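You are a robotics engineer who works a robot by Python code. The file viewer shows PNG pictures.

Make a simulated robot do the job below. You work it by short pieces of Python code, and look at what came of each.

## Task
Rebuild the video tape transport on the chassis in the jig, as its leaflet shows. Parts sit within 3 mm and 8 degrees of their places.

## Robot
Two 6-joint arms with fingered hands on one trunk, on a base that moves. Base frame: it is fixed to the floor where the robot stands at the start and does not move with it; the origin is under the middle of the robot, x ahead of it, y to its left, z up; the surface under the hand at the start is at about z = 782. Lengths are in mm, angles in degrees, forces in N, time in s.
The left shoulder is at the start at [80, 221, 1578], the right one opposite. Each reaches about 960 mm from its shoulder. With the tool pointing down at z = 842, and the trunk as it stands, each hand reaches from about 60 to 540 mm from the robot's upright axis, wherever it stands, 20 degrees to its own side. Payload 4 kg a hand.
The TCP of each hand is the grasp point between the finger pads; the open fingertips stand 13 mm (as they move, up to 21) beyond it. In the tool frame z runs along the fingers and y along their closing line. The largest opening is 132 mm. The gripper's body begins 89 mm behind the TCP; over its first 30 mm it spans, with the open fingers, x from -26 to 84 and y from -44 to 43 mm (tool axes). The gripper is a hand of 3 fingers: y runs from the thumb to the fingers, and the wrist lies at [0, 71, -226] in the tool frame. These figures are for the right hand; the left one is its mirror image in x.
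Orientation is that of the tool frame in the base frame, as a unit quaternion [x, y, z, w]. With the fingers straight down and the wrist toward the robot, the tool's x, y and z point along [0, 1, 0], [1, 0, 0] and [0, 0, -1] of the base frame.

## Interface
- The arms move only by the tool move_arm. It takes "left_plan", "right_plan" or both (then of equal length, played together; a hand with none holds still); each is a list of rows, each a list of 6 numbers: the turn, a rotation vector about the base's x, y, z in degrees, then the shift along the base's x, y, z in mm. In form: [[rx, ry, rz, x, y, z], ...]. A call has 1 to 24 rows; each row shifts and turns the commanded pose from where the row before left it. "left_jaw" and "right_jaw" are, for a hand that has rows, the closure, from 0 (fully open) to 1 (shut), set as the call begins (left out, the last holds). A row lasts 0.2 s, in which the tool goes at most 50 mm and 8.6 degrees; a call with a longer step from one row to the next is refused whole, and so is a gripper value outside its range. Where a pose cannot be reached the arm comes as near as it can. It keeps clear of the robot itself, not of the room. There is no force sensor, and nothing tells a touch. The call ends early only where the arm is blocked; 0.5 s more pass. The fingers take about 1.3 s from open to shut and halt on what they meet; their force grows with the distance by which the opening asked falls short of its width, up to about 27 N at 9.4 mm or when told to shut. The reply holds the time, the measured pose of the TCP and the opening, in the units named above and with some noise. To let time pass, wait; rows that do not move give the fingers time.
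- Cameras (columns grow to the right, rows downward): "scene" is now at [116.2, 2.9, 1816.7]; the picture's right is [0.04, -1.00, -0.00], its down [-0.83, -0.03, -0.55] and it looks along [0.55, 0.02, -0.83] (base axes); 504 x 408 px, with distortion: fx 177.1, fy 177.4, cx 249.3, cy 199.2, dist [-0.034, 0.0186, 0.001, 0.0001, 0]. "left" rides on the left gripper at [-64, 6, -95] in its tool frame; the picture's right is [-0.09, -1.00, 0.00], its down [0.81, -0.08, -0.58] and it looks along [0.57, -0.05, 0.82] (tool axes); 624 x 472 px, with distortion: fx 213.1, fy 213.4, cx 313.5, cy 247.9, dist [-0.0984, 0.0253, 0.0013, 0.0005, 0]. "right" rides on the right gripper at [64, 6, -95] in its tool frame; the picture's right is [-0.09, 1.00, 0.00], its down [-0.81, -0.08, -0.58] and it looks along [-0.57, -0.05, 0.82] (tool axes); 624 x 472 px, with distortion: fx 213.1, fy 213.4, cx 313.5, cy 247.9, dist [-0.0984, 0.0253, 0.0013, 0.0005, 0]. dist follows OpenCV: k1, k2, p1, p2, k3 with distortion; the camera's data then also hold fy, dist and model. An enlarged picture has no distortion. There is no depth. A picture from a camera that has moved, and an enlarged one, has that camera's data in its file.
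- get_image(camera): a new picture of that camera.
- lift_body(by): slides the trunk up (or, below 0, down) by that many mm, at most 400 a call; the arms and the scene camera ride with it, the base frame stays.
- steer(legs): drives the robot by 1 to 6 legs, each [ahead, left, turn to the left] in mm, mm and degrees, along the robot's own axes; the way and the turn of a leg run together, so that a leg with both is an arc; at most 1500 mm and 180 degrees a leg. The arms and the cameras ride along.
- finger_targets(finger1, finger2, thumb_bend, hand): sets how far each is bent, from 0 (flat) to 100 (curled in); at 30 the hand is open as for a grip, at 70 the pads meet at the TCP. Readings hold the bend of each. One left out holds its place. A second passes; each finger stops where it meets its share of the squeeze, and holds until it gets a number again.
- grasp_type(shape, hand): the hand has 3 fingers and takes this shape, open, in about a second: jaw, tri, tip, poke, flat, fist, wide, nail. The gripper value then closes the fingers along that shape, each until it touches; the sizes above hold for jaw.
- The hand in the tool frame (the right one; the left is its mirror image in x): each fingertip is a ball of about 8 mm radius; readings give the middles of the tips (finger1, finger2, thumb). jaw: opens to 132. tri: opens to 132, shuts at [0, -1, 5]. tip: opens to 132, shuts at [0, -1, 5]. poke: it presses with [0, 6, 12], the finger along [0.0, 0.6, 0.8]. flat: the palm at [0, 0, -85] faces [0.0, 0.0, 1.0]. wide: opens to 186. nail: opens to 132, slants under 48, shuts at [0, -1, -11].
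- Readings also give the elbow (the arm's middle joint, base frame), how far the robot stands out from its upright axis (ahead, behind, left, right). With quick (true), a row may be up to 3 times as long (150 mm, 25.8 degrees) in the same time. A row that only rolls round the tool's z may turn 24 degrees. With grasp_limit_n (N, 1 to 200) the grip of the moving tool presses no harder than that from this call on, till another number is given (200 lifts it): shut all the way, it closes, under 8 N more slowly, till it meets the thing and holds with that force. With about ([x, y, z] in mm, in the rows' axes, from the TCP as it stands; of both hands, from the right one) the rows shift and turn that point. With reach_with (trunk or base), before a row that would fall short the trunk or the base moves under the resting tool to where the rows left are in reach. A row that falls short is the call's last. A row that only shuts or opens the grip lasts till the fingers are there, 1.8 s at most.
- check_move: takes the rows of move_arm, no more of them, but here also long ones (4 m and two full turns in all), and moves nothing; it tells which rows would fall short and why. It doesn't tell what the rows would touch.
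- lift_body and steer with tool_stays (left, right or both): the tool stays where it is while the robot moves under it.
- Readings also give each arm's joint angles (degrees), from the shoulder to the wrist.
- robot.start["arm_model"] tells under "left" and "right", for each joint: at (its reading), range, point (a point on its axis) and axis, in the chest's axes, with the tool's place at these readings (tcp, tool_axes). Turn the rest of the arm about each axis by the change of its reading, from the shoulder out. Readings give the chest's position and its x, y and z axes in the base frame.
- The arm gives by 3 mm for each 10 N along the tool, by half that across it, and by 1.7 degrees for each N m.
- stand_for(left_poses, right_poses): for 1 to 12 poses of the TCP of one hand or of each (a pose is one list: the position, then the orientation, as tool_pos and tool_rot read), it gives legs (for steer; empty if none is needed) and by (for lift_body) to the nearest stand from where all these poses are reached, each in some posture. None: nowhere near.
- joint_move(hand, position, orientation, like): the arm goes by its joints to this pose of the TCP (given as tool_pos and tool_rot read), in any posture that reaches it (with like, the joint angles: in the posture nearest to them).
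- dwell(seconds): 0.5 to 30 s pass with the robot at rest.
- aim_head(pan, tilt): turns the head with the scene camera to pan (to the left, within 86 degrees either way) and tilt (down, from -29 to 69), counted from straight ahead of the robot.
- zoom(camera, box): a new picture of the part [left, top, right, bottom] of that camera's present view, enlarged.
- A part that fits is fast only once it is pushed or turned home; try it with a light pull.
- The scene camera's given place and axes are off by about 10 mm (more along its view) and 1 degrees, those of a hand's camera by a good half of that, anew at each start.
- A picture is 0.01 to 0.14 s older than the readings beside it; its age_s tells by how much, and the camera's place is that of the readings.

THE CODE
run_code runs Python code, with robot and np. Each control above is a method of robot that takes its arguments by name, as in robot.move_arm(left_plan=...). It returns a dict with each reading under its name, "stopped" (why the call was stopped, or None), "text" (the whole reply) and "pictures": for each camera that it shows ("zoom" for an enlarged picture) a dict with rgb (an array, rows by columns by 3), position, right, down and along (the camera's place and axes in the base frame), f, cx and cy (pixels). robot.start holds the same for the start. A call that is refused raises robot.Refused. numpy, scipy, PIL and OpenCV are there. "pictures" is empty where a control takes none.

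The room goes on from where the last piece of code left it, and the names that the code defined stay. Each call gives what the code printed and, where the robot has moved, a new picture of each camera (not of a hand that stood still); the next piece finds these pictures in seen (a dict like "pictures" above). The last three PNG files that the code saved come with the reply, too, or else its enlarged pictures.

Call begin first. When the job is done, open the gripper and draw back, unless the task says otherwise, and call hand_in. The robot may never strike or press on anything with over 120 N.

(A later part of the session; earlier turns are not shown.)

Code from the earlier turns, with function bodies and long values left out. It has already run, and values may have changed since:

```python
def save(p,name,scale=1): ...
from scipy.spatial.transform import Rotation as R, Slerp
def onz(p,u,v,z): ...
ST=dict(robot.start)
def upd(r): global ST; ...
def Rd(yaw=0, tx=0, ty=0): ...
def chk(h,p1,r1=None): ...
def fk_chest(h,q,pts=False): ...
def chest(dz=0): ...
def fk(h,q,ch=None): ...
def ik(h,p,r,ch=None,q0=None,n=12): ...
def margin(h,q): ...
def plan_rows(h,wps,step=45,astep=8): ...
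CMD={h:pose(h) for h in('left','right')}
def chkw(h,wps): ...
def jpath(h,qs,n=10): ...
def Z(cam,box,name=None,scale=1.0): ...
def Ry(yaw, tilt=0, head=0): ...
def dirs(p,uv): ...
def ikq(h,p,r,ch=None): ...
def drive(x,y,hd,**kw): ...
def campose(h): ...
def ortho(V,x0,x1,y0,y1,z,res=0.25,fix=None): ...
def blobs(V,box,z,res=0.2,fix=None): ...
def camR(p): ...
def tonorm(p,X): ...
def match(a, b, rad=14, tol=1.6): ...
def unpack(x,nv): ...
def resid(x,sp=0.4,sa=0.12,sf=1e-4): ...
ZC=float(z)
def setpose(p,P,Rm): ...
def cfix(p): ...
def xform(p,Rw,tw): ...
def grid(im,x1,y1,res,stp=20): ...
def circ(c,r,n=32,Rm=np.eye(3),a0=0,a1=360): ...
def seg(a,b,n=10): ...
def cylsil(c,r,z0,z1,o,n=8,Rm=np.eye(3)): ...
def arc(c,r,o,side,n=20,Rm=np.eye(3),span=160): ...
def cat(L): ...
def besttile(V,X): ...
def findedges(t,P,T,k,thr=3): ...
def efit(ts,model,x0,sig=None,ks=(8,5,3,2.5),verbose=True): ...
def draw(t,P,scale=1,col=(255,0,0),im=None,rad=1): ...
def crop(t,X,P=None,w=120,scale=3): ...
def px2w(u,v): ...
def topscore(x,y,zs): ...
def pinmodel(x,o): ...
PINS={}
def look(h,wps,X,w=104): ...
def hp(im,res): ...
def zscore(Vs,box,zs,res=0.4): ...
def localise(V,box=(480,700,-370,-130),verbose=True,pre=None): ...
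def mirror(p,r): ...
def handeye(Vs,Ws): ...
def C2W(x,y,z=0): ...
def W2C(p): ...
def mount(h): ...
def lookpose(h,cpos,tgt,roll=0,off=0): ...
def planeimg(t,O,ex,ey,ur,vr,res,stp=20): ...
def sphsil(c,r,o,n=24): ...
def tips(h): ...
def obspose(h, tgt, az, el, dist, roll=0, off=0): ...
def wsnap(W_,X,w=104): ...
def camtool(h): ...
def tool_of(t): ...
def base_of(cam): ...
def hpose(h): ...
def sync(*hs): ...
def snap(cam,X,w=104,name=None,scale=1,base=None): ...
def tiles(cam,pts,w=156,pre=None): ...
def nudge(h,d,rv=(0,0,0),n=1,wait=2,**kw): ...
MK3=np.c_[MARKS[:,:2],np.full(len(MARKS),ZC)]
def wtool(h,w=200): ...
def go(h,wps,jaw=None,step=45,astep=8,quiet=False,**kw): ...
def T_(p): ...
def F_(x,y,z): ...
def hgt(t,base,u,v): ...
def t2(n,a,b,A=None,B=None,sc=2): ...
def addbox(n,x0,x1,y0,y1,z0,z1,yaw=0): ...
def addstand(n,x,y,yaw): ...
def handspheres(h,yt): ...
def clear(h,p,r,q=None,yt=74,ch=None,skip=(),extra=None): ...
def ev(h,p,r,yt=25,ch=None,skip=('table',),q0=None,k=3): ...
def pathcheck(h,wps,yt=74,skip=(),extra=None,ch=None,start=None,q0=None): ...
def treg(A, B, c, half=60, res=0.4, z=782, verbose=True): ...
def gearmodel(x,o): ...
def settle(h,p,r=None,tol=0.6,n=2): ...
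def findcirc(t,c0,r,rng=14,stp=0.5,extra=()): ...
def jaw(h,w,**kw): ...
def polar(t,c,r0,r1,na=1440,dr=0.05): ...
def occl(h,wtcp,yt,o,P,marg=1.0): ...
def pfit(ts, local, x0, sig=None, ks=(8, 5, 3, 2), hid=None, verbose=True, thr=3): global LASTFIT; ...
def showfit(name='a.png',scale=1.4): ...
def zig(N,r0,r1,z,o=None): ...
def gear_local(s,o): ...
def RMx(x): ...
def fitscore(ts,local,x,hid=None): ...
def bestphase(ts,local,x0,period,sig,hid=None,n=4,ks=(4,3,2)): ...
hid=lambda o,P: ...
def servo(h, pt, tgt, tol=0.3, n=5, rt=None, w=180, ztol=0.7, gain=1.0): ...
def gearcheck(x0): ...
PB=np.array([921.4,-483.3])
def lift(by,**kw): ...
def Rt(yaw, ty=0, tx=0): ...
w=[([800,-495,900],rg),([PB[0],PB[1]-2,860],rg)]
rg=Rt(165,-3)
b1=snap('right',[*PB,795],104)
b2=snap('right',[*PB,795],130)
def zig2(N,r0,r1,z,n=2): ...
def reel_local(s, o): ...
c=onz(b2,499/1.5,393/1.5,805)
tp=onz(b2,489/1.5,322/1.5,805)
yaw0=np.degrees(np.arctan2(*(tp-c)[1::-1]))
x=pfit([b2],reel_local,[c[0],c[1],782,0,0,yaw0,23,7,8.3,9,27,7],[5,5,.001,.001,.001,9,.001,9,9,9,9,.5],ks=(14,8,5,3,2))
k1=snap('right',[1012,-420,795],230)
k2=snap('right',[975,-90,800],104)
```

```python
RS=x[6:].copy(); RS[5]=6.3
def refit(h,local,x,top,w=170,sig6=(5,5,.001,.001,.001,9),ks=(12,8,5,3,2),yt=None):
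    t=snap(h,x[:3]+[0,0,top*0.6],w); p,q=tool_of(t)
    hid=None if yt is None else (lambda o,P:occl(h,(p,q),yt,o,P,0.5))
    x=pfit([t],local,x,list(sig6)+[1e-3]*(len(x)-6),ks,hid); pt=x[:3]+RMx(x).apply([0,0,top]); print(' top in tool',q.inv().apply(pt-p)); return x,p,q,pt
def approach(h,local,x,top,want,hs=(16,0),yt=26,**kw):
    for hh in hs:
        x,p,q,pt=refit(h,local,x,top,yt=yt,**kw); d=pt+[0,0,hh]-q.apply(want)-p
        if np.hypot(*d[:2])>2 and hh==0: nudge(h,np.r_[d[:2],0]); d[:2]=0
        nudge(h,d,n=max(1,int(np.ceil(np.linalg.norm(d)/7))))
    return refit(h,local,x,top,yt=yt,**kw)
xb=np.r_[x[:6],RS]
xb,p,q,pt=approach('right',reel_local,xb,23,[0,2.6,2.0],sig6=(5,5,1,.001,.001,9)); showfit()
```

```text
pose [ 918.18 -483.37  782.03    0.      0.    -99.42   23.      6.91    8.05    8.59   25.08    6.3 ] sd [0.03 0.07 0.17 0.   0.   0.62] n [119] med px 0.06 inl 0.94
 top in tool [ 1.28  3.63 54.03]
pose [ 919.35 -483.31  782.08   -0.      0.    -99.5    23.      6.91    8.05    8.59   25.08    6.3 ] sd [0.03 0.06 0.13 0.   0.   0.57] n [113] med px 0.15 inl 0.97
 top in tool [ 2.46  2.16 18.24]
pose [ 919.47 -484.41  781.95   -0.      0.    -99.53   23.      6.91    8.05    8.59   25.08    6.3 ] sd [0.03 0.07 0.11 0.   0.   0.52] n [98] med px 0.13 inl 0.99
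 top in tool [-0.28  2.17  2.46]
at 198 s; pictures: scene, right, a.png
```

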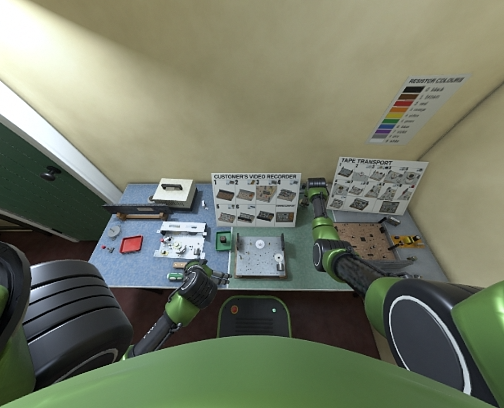

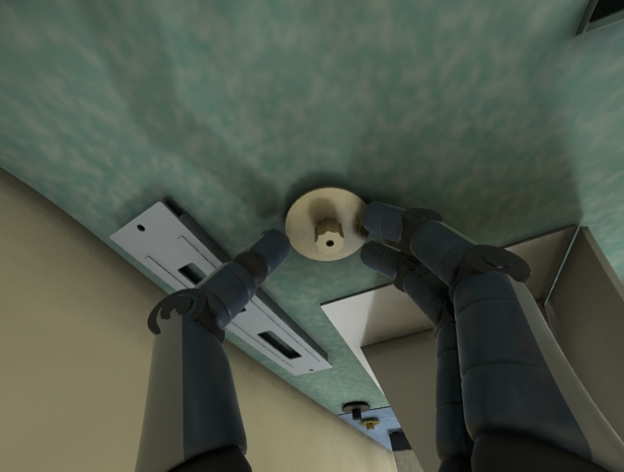

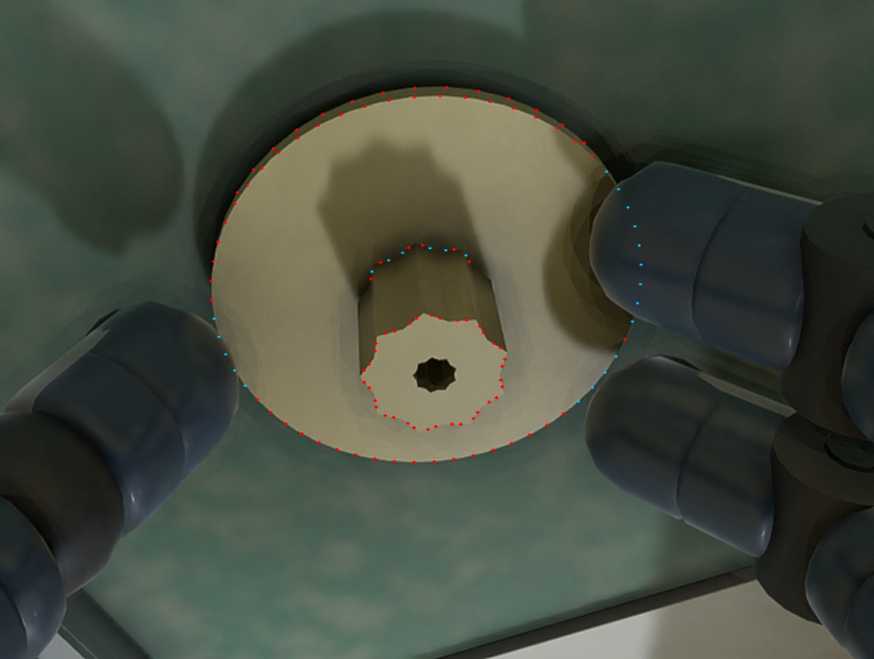

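```python
nudge('right',np.array([0,0,-0.9]))
jaw('right',15,grasp_limit_n=10); jaw('right',6)
nudge('right',np.array([0,0,24.]),n=3); print(ST['right_fingertips'])
x=xb.copy(); x[2]+=24
x,p,q,pt=refit('right',reel_local,x,23,sig6=(5,5,5,5,5,9),yt=11); showfit()
```

```text
ask 15 w 14.5 [[11.5, 15.4, 4.5], [-12.4, 14.9, 5.1], [-0.1, -17.0, 3.3]]
ask 6 w 11.1 [[11.8, 11.1, 3.8], [-12.0, 10.9, 4.2], [0.0, -10.0, 2.6]]
[[11.8, 11.1, 3.8], [-11.8, 11.1, 5.2], [0.0, -10.0, 2.6]]
pose [ 917.21 -484.56  808.22    1.3    -0.64 -109.14   23.      6.91    8.05    8.59   25.08    6.3 ] sd [0.35 0.25 0.26 0.77 1.26 2.17] n [35] med px 0.34 inl 0.86
 top in tool [ 1.47  2.96 -0.54]
at 202 s; pictures: scene, right, a.png
```

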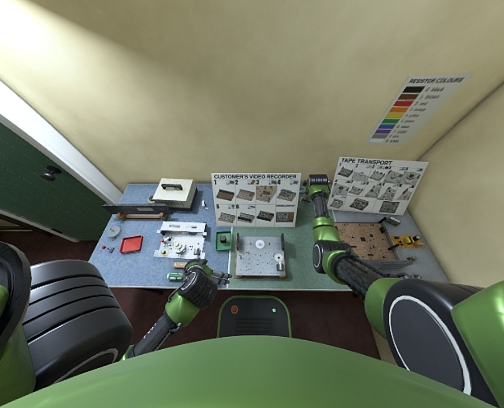

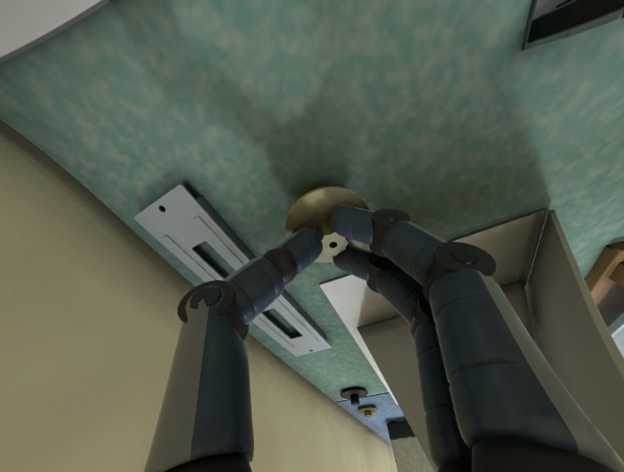

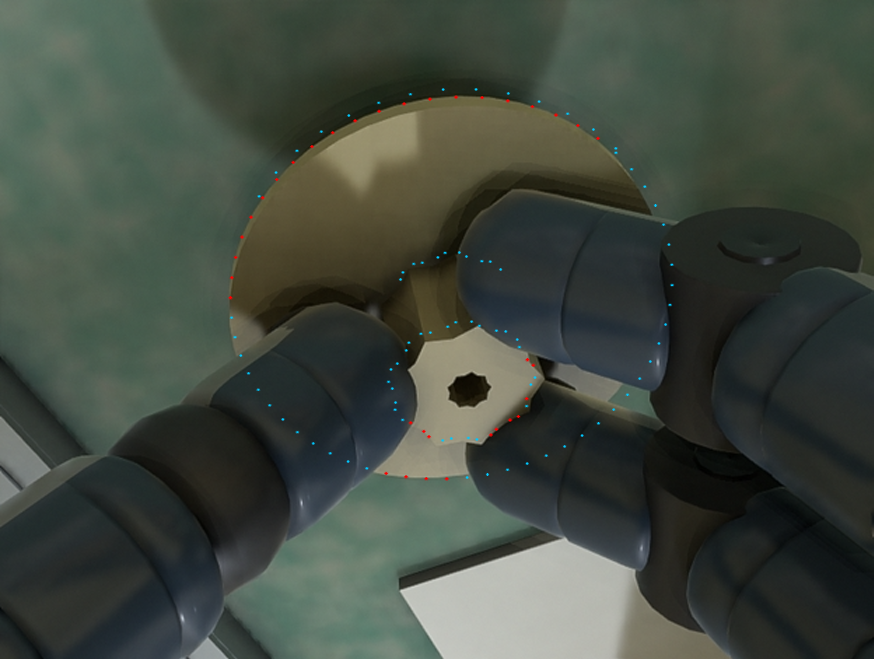

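```python
sync('right'); PL=PINS['reelL'][:3]; rp=Rt(110,-3)
w=[([915,-487,880],None),([800,-497,900],Rt(150,-3)),([720,-490,905],None)]; print(pathcheck('right',w,12,extra=[[0,3,12,27]]))
go('right',w,step=30); lift(150)
OBS1=obspose('left',C2W(0,20,35),-40,22,290,-10)
go('left',[OBS1])
w=[([660,-300,960],Rt(120,-3)),(PL+[0,0,23+2+12]-rp.apply([0,3,0]),rp)]; print(pathcheck('right',w,12,extra=[[0,3,12,27]]))
go('right',w,step=30)
def twoview(h,X,wo=170,wobs=104):
    global Wh,Wo,th,to
    o='left' if h=='right' else 'right'
    Wh=wtool(h,180); Wo=wtool(o,130); th=wsnap(Wh,X,wo); to=wsnap(Wo,X,wobs); print('marks',Wh['n'],Wo['n']); return Wh['wtcp']
p,q=twoview('right',PL+[0,0,22])
hid=lambda o,P:occl('right',Wh['wtcp'],11,o,P,0)
x0=[*(p+q.apply([0,3,2])-[0,0,23]),0,0,0,*RS]
x=bestphase([th,to],reel_local,x0,40,[3,3,3,3,3,50]+[.001]*6,hid,n=8,ks=(10,6,4,2))
x=pfit([th,to],reel_local,x,[9,9,9,9,9,50,.001,.3,.3,.3,.3,.3],(3,2,2),hid); showfit(); print('from pin',x[:3]-PL,'in tool',q.inv().apply(x[:3]-p))
```

```text
[((26.2, 'table', 'load'), 8), ((25.5, 'vcrpost', 'load'), 10), ((28.2, 'vcrpost', 'load'), 22)]
right at [ 720.07 -489.59  905.6 ] err [0.07 0.41 0.6 ] [-0.25 -0.09  0.51] w 9.7 q [5, -7, 0, 116, -17, -73, -150] t 204.7
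chest [230.8, -246.3, 1578.7] L [ 479.91  -62.66 1081.74] R [ 719.75 -488.58 1054.55]
left at [ 518.29 -118.53  911.51] err [1.17 2.39 0.89] [0.15 0.2  0.18] w 131.9 q [-33, -37, 0, 108, -43, -43, -63] t 209.3
[((66.8, 'pegR', 'load'), 21), ((24.1, 'jig', 'load'), 19)]
right at [ 639.15 -201.29  879.7 ] err [ 1.71 -0.48  1.  ] [-0.09 -0.3  -0.31] w 8.8 q [-45, 9, 0, 69, -36, -96, -57] t 212.4
marks 21 31
pose [ 640.15 -197.81  855.29   -0.61   -4.34   29.4    23.      6.99    8.12    8.52   25.28    5.97] sd [0.06 0.06 0.14 0.15 0.2  0.77] n [59, 50] med px 0.14 inl 0.98
from pin [ 3.74  0.18 13.59] in tool [-0.46  2.77 24.37]
at 212 s; pictures: scene, right, left, a.png
```

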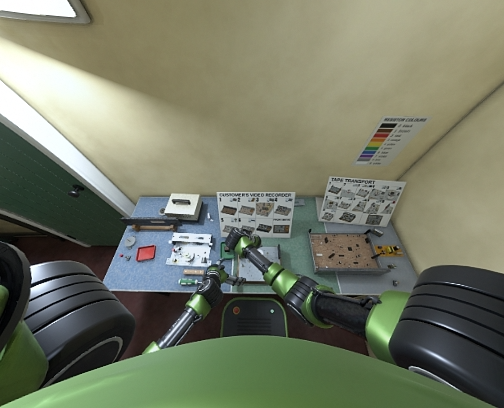

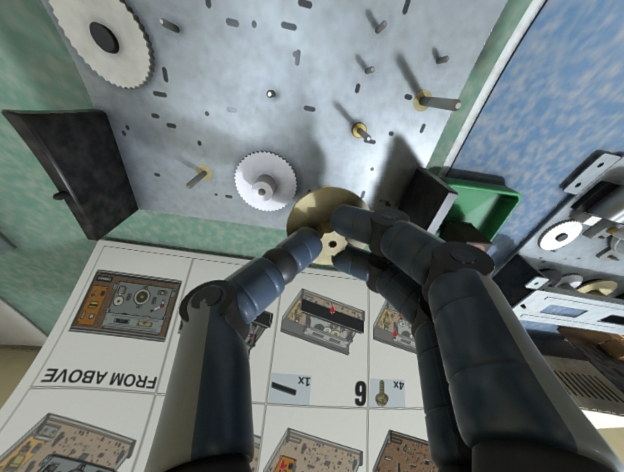

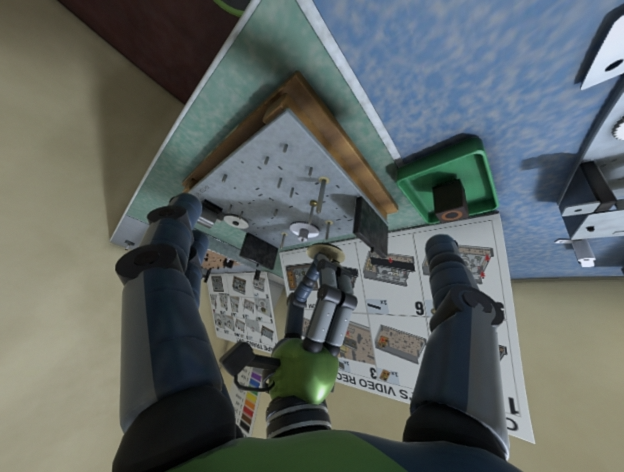

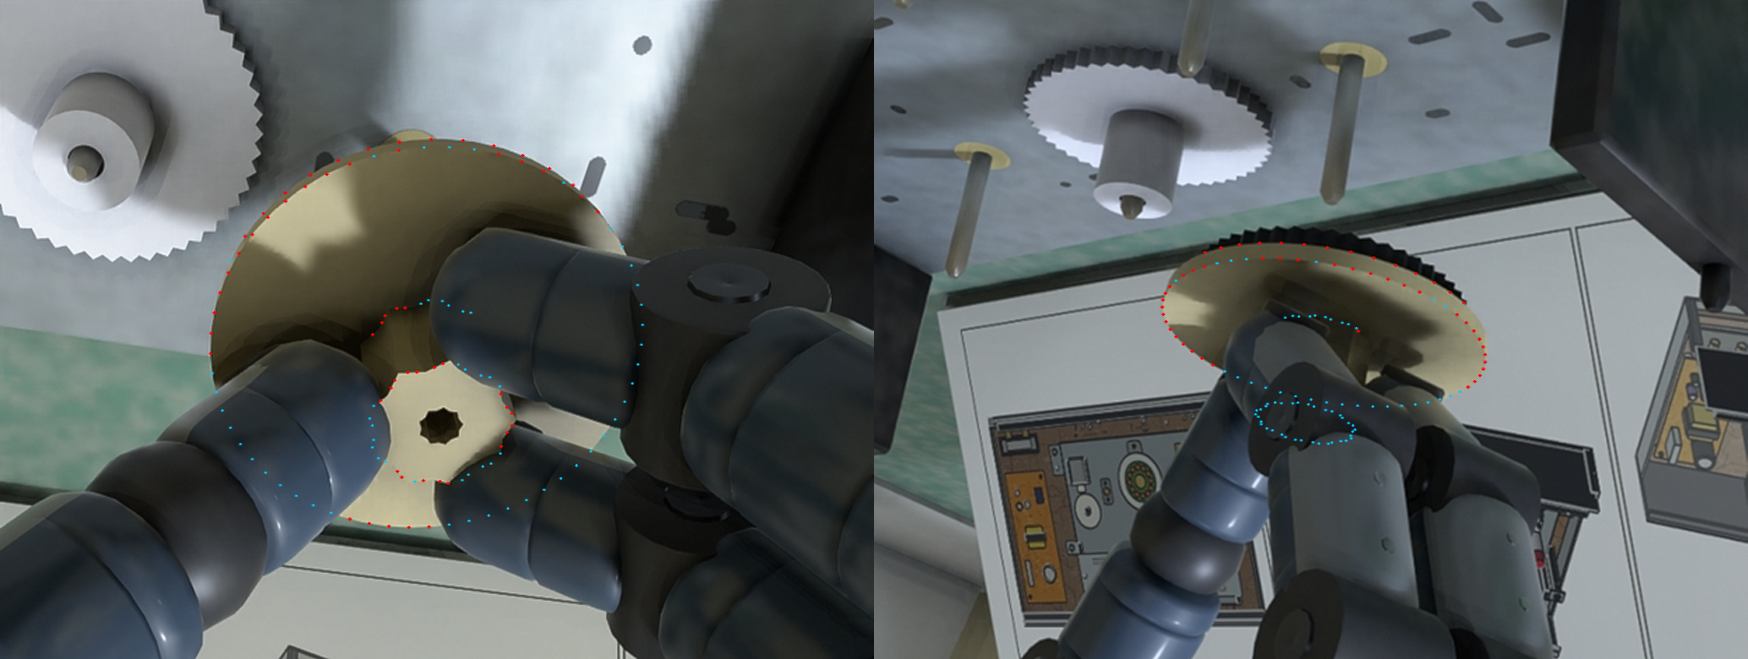

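```python
RS=x[6:].copy()
def hold(x,p,q):
    # part pose -> pose in the tool frame
    return q.inv().apply(x[:3]-p),q.inv()*RMx(x)
def xfrom(p,q,PT,RP,shape):
    r=q*RP; zc=r.apply([0,0,1]); tv=np.cross([0,0,1],zc); tv=tv/(np.linalg.norm(tv)+1e-12)*np.degrees(np.arccos(np.clip(zc[2],-1,1)))
    yaw=(R.from_rotvec(tv,degrees=True).inv()*r).as_rotvec(degrees=True)[2]; return np.r_[p+q.apply(PT),tv[:2],yaw,shape]
PT,RP=hold(x,p,q); RT=R.from_rotvec([-x[3],-x[4],0],degrees=True)*q
servo('right',PT,PL+[0,0,6],rt=RT,n=1)
p,q=twoview('right',PL+[0,0,14]); x=pfit([th,to],reel_local,xfrom(p,q,PT,RP,RS),[9,9,9,9,9,50]+[.001]*6,(4,3,2),hid); print('from pin',x[:3]-PL)
PT,RP=hold(x,p,q); RT=R.from_rotvec([-x[3],-x[4],0],degrees=True)*q
servo('right',PT,PL+[0,0,2],rt=RT); showfit()
```

```text
servo err [-3.73 -0.19 -7.59] rot [ 0.62  4.34 -0.  ] marks 21
 servo err [-0.16  0.16 -0.22] rot [-0.15  0.05 -0.  ] marks 22
marks 22 28
pose [ 636.05 -197.96  847.23    0.92    1.49   29.44   23.      6.99    8.12    8.52   25.28    5.97] sd [0.05 0.05 0.05 0.14 0.14 0.78] n [60, 53] med px 0.12 inl 0.96
from pin [-0.37  0.04  5.53]
 servo err [ 0.37 -0.04 -3.53] rot [-0.92 -1.48 -0.  ] marks 22
 servo err [0.57 0.39 0.49] rot [-0.04 -0.15 -0.01] marks 22
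 servo err [ 0.02 -0.02  0.57] rot [-0.07 -0.12 -0.  ] marks 22
at 216 s; pictures: scene, right, a.png
```

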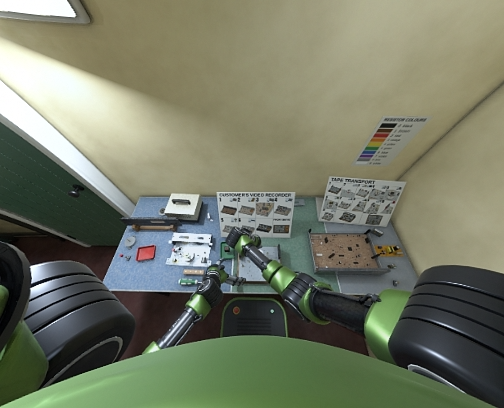

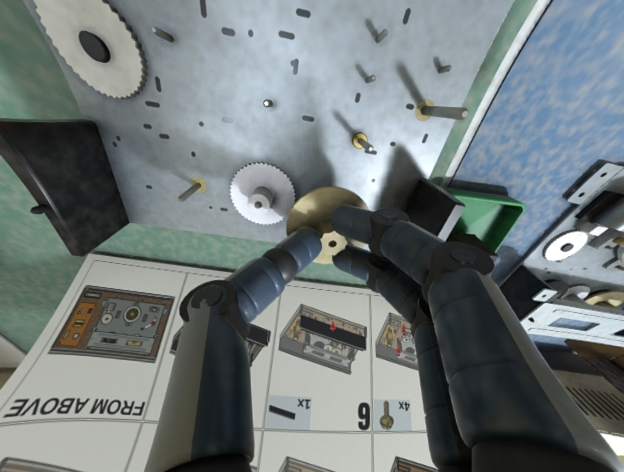

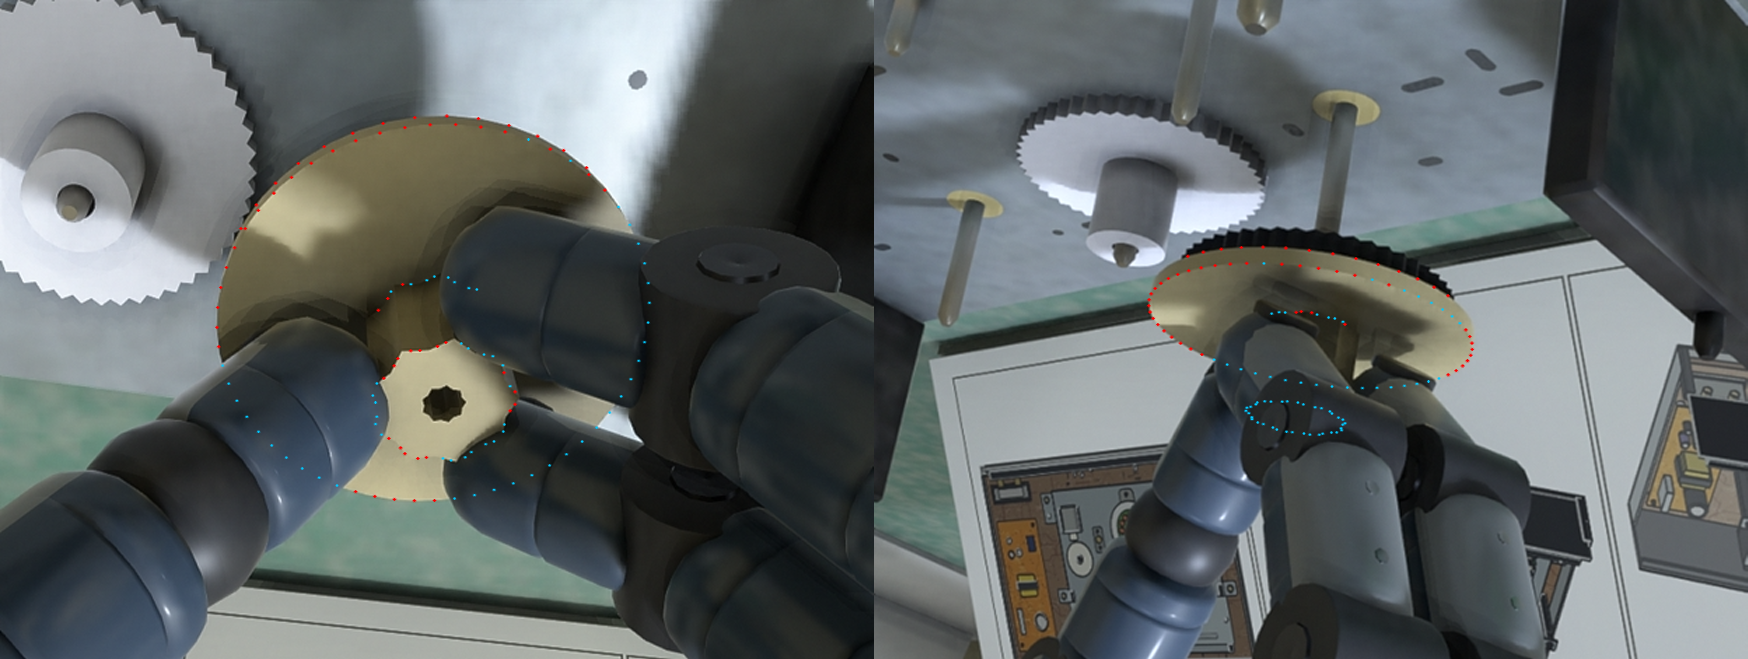

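```python
def measure(h,local,shape,yt,seat,look=12,ks=(4,3,2),sig6=(3,3,3,4,4,20),wo=170,upd_hold=True):
    global PT,RP,RT,X_
    p0,q0=hpose(h); p,q=twoview(h,p0+q0.apply(PT)+[0,0,look],wo)
    hid=lambda o,P:occl(h,Wh['wtcp'],yt,o,P,0); x0=xfrom(p,q,PT,RP,shape)
    x=pfit([th,to],local,x0,list(sig6)+[.001]*len(shape),ks,hid,False); X_=x
    n=[int(o.sum()) for _,_,o in LASTFIT]
    print('part-seat',x[:3]-seat,'tilt',x[3:5],'yaw %.1f'%x[5],'slip',x[:3]-x0[:3],'n',n,'score %.0f'%fitscore([th,to],local,x,hid),'w',ST[h+'_gripper_width'])
    if upd_hold: PT,RP=hold(x,p,q); RT=R.from_rotvec([-x[3],-x[4],0],degrees=True)*q
    return x
seat=np.r_[PL[:2],ZC]
x=measure('right',reel_local,RS,11,seat)
if np.hypot(*(x[:2]-seat[:2]))>0.5: servo('right',PT,PL+[0,0,2],rt=RT)
nudge('right',np.array([0,0,-7.]),n=3); x=measure('right',reel_local,RS,11,seat); showfit()
```

```text
marks 22 30
part-seat [ 0.2  -0.51 27.95] tilt [-1.59 -0.56] yaw 30.0 slip [ 0.22 -0.53  0.44] n [60, 57] score 102 w 8.1
 servo err [-0.21  0.51  0.13] rot [1.58 0.56 0.  ] marks 22
 servo err [0.51 0.14 0.75] rot [ 0.17 -0.14  0.01] marks 22
 servo err [-0.32 -0.66 -0.74] rot [ 0.18 -0.15 -0.  ] marks 22
 servo err [-0.31  0.65 -0.24] rot [ 0.17 -0.14  0.  ] marks 22
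 servo err [0.16 0.14 0.83] rot [ 0.19 -0.15 -0.  ] marks 22
 servo err [ 0.32 -0.68 -0.72] rot [ 0.18 -0.14 -0.01] marks 22
marks 22 30
part-seat [-0.17  0.36 21.02] tilt [-1.44  0.64] yaw 30.0 slip [-0.17 -0.34 -0.12] n [62, 60] score 101 w 8.1
at 220 s; pictures: scene, right, a.png
```

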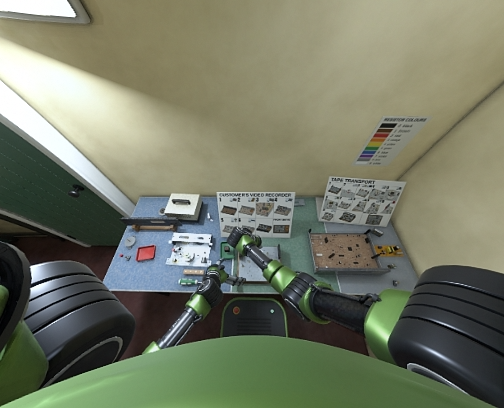

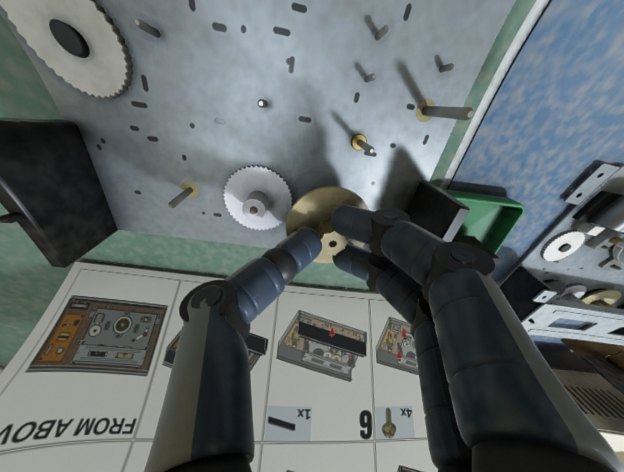

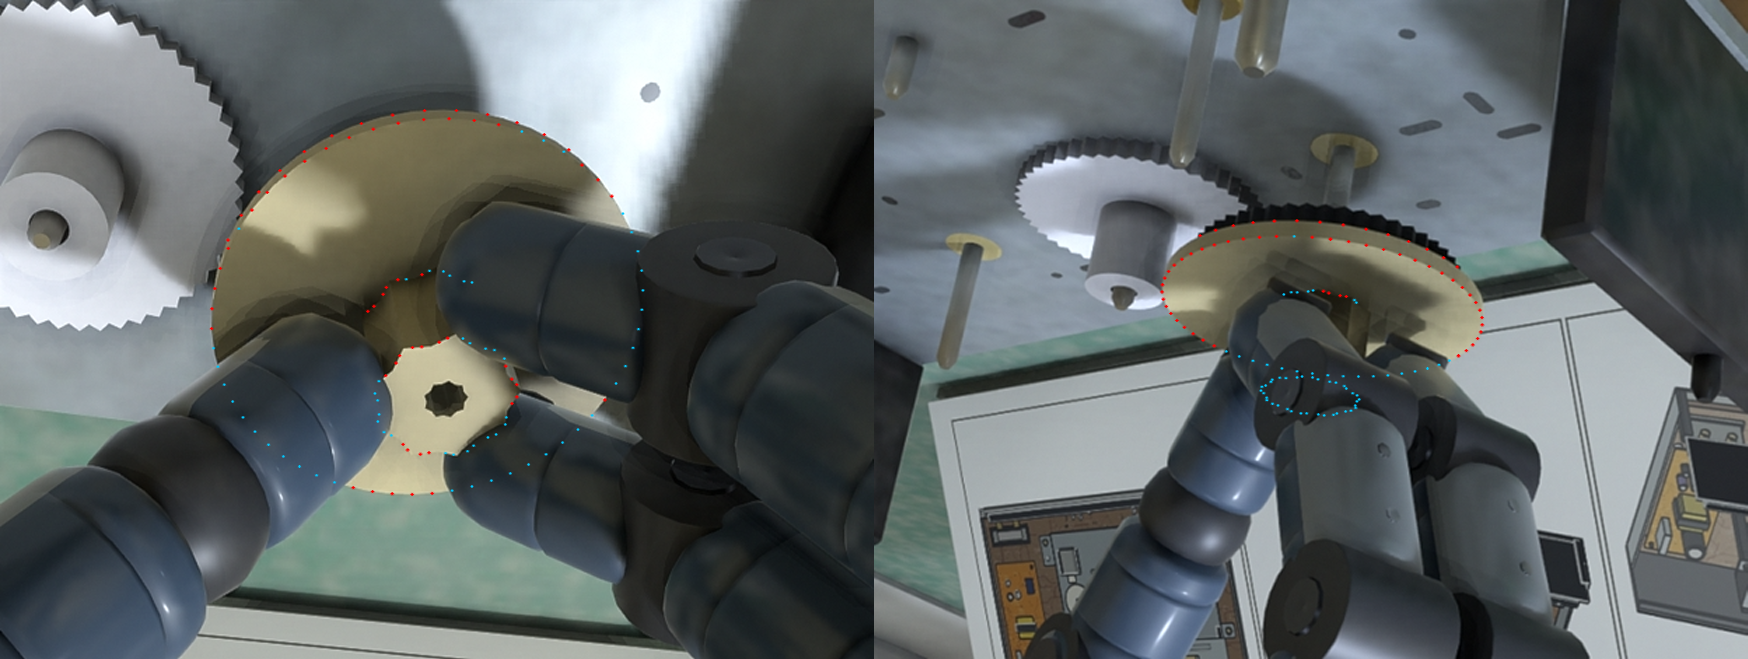

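```python
for dz in (-8,-7,-6.5,-2):
    nudge('right',np.array([0,0,dz*1.]),n=3); x=measure('right',reel_local,RS,11,seat)
showfit()
```

```text
marks 19 28
part-seat [-0.35  0.02 13.17] tilt [-1.11  0.3 ] yaw 30.0 slip [0.15 0.14 0.04] n [62, 61] score 103 w 8.4
marks 19 28
part-seat [-0.38  0.    6.11] tilt [-0.84  0.36] yaw 29.7 slip [-0.05  0.06  0.08] n [58, 59] score 101 w 8.4
marks 19 28
part-seat [-0.38  0.03 -0.3 ] tilt [-0.8   0.38] yaw 29.7 slip [ 0.04 -0.09  0.05] n [63, 55] score 98 w 8.4
marks 18 26
part-seat [-0.35  0.1  -1.14] tilt [0.06 0.2 ] yaw 29.5 slip [0.02 0.32 0.37] n [65, 51] score 97 w 8.2
at 225 s; pictures: scene, right, a.png
```

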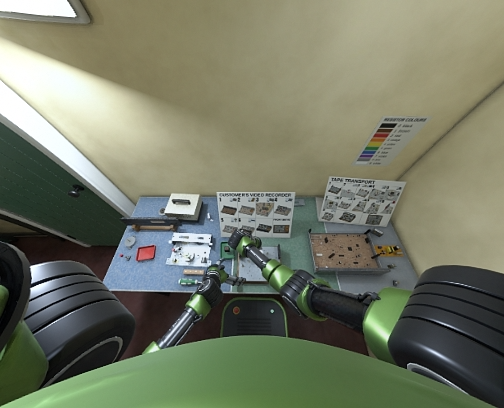

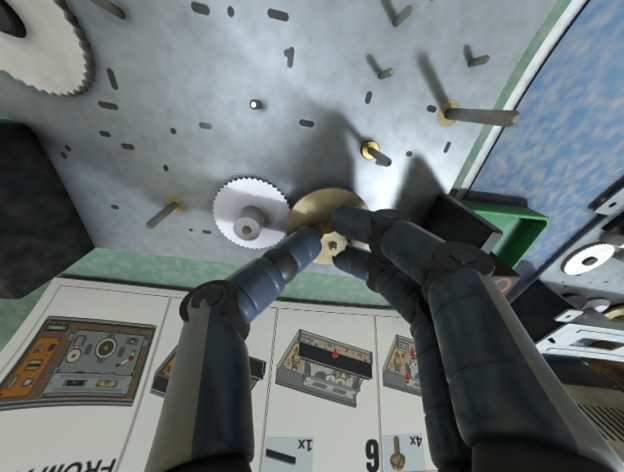

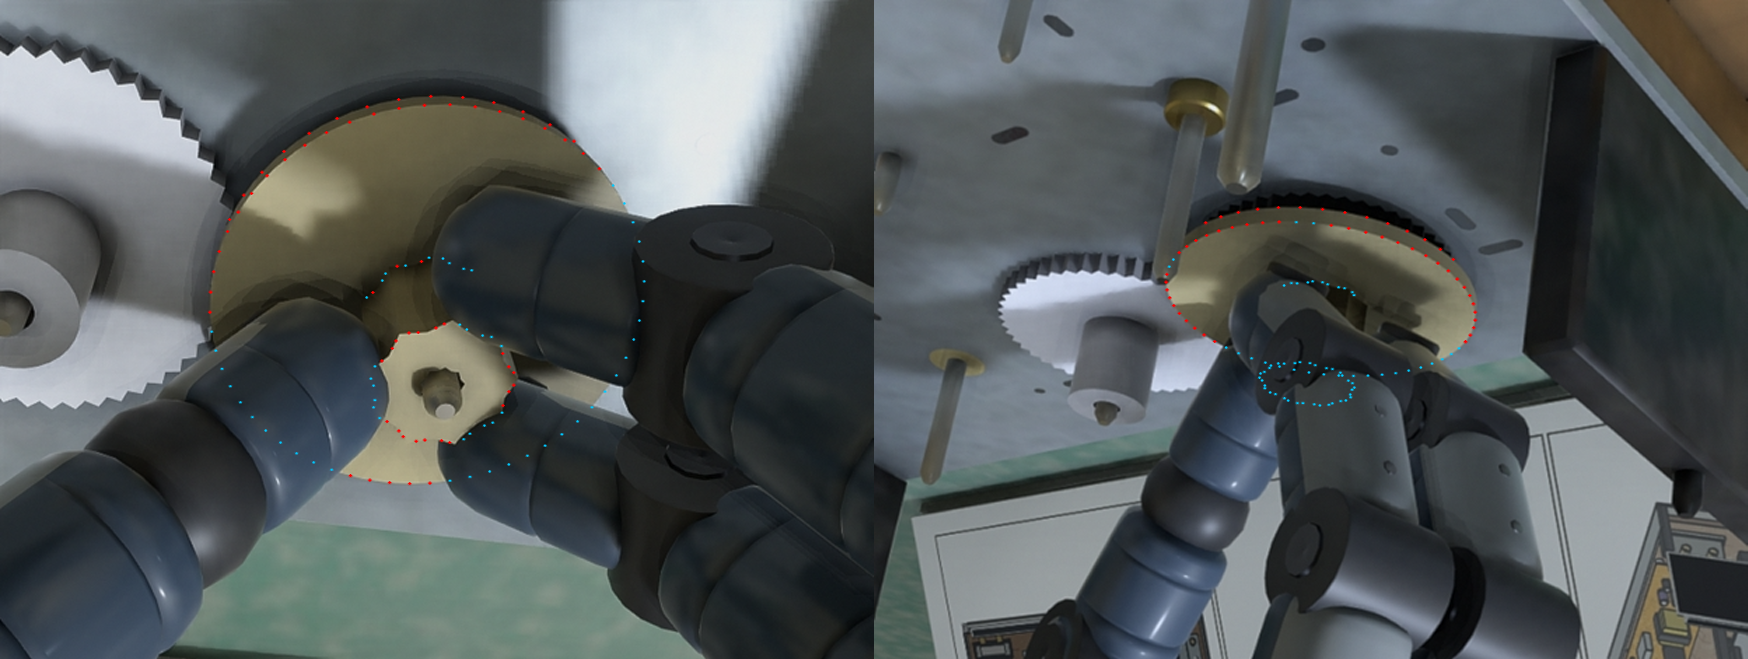

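```python
nudge('right',np.array([0,0,-3.5]),n=2); x=measure('right',reel_local,RS,11,seat)
nudge('right',np.array([0,0,5.5]),n=2); x=measure('right',reel_local,RS,11,seat)
nudge('right',np.array([0,0,-(x[2]-ZC+1.1)]),n=1)
jaw('right',26); nudge('right',np.array([0,0,40.]),n=4)
twoview('right',seat+[0,0,10]); x=pfit([th,to],reel_local,np.r_[seat-[0,0,1.1],0,0,x[5:]],[3,3,3,4,4,20]+[.001]*6,(5,3,2)); print(x[:3]-seat); showfit()
```

```text
marks 18 27
part-seat [ 0.48 -0.52 -2.39] tilt [-3.06 -1.71] yaw 38.3 slip [ 0.69 -0.62  0.17] n [55, 45] score 39 w 8.3
marks 18 27
part-seat [-0.3   0.26 -1.06] tilt [-0.2   0.08] yaw 29.5 slip [-0.56  0.46 -0.33] n [64, 52] score 98 w 8.4
ask 26 w 25.8 [[11.6, 19.2, 4.8], [-12.4, 20.5, 5.1], [0.0, -21.4, 3.9]]
marks 20 26
pose [ 636.06 -197.81  814.6     0.03    0.08   31.14   23.      6.99    8.12    8.52   25.28    5.97] sd [0.05 0.05 0.05 0.14 0.12 0.79] n [97, 105] med px 0.21 inl 0.93
[-0.35  0.19 -1.02]
at 230 s; pictures: scene, right, a.png
```

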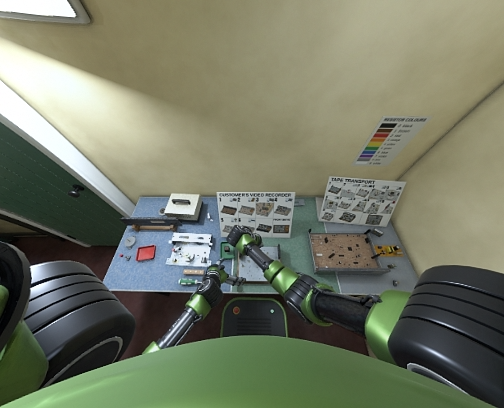

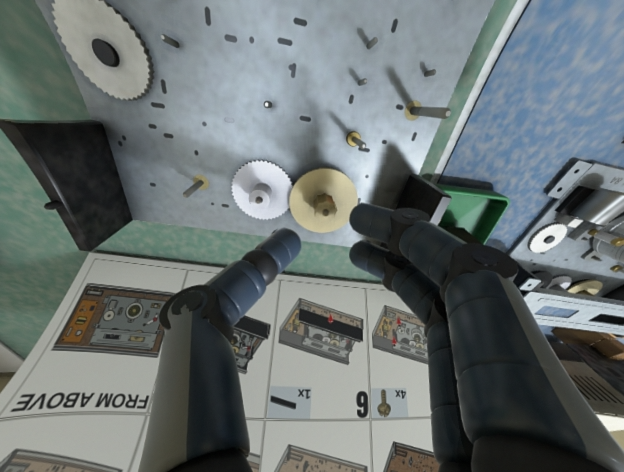

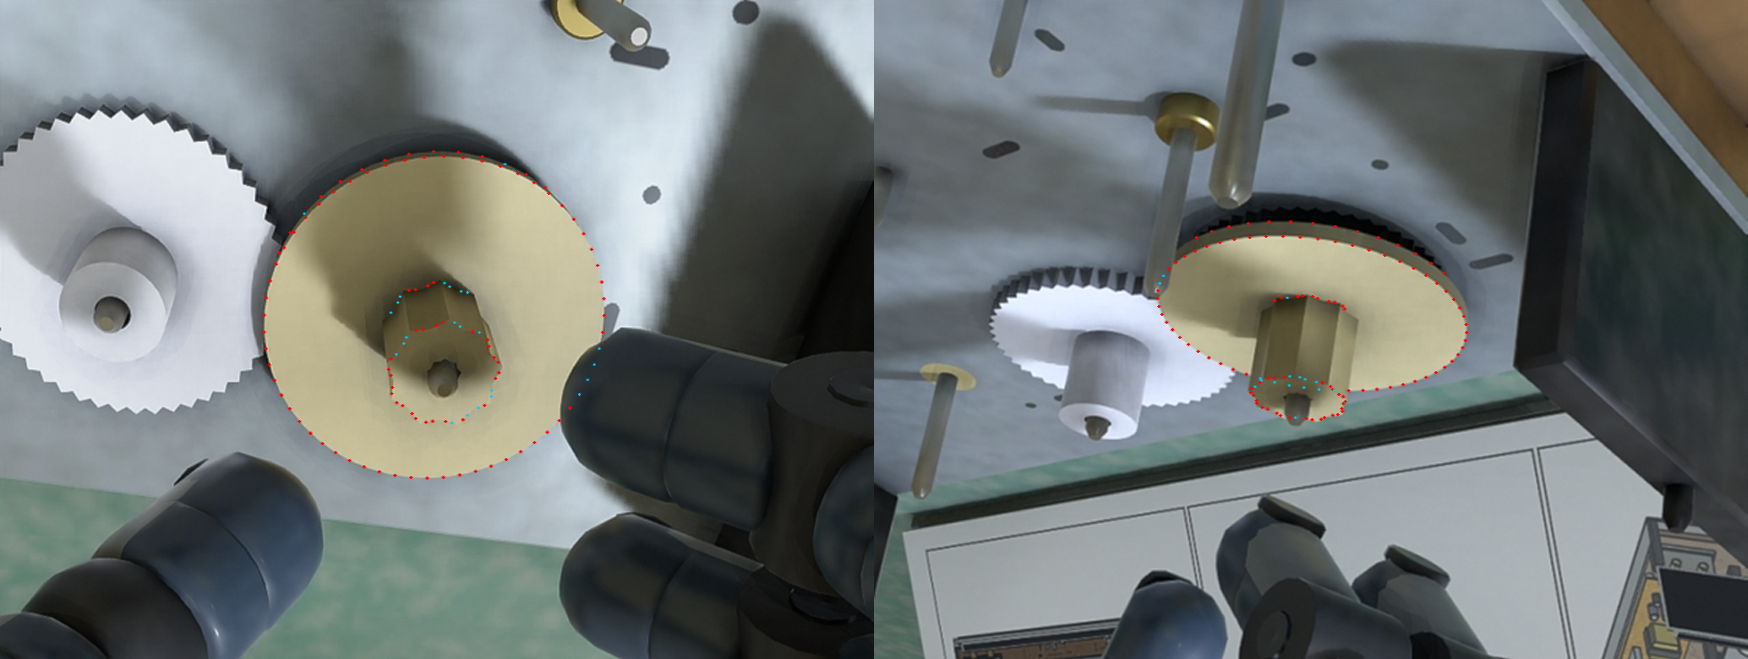

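```python
def B2W(x,y,z):
    X,Y,Hd=ST['robot x, y, heading']; return np.array([X,Y,0])+R.from_euler('z',Hd,degrees=True).apply([x,y,z])
def HD(): return ST['robot x, y, heading'][2]
def park(h,z=1060):
    s=1 if h=='left' else -1; return (B2W(330,s*330,z),Rd(HD()-s*110))
sync()
go('right',[([636,-200,980],Rd(110)),park('right')]); go('left',[([500,-80,1000],Ry(-120,20,-30)),park('left')],jaw=0)
drive(215,60,4)
w=[([690,250,1090],Rd(-100))]; print(ev('left',*w[0]))
go('left',w)
u1=snap('left',[820,330,800],400); save(u1,'a.png',2)
```

```text
right at [ 579.72 -550.23 1061.5 ] err [ 1.6  -0.36  1.5 ] [0.04 0.11 0.04] w 25.2 q [11, -22, 0, 130, -34, -86, -125] t 233.3
left at [ 531.75  105.7  1062.96] err [-0.33 -2.81  2.96] [-0.2  -0.38 -0.26] w 131.9 q [12, -23, 0, 131, -33, -85, -126] t 235.5
base [218.9, 57.5, 3.6] t 237.9 L [523.5, 409.0, 1064.8] R [570.1, -248.3, 1059.8]
([-18, 7, 0, 107, -43, -111, -103], [(265.6, 's1board', 'finger'), (285.3, 'wall', 'palm'), (365.9, 'gtray', 'finger')])
left at [ 689.57  251.54 1091.16] err [-0.43  1.54  1.16] [-0.08  0.05 -0.19] w 131.9 q [-18, 6, 0, 108, -43, -111, -103] t 239.8
at 240 s; pictures: scene, right, left, a.png
```

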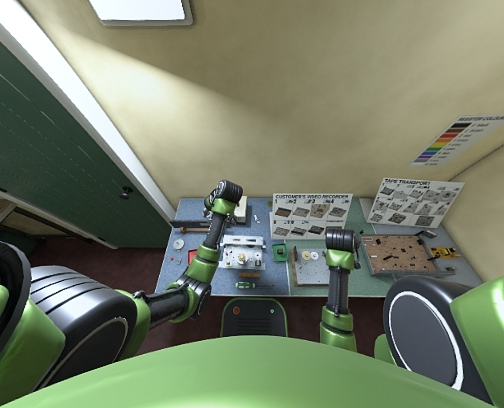

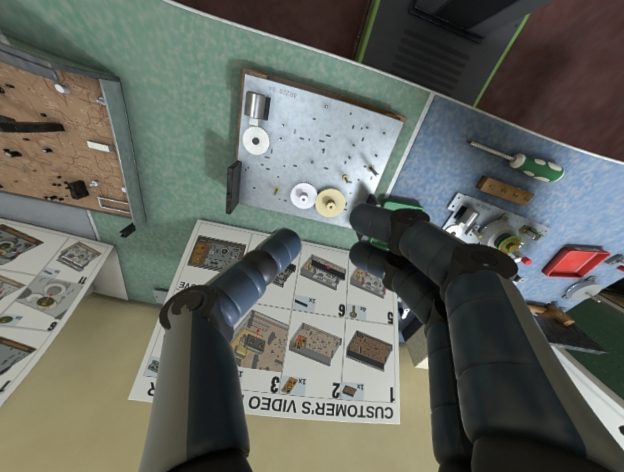

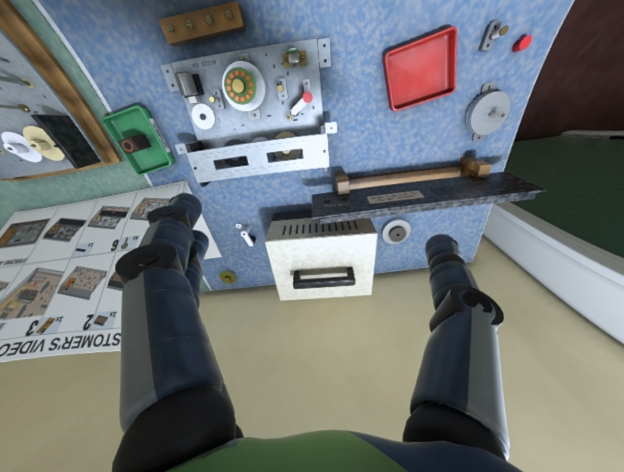

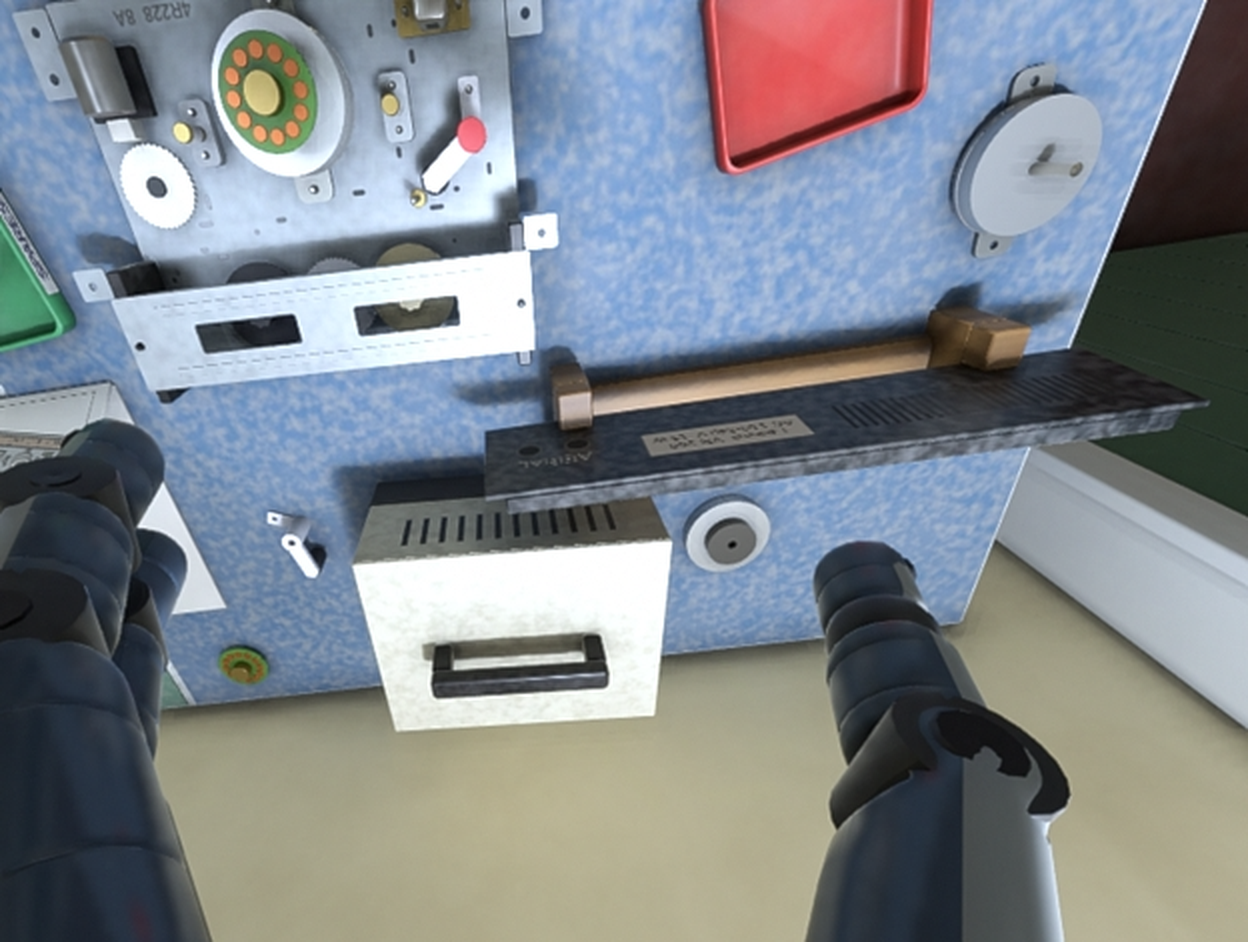

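```python
Wr=localise(tiles('right',MK3,130))
w=[([800,130,1100],Rd(-135))]; print(ev('left',*w[0],yt=74)); go('left',w)
u2=snap('left',[900,80,850],400); save(u2,'a.png',2)
w=[([720,440,1060],Rd(-110))]; print(ev('left',*w[0],yt=74)); go('left',w)
u3=snap('left',[800,380,800],400); save(u3,'b.png',2)
```

```text
right marks 29 med 0.010 max 0.15 dcam [-0.93 -1.23  0.19] drot [ 0.11  0.04 -0.03] dtcp [-0.98 -1.08  0.2 ]
([-27, 22, 0, 87, -37, -92, -119], [(135.1, 's1board', 'finger'), (161.6, 'wall', 'finger'), (293.3, 's1strut', 'finger')])
left at [ 801.13  131.02 1099.09] err [ 1.13  1.02 -0.91] [-0.18  0.15  0.27] w 131.9 q [-27, 22, 0, 88, -37, -93, -119] t 241.9
([9, 8, 0, 101, -33, -85, -126], [(239.6, 'wall', 'palm'), (383.9, 's1board', 'finger'), (448.9, 's1base', 'finger')])
left at [ 720.6   444.56 1059.23] err [ 0.6   4.56 -0.77] [-0.02  0.16 -0.06] w 131.9 q [9, 7, 0, 102, -33, -86, -127] t 244.3
at 244 s; pictures: scene, left, a.png, b.png
```

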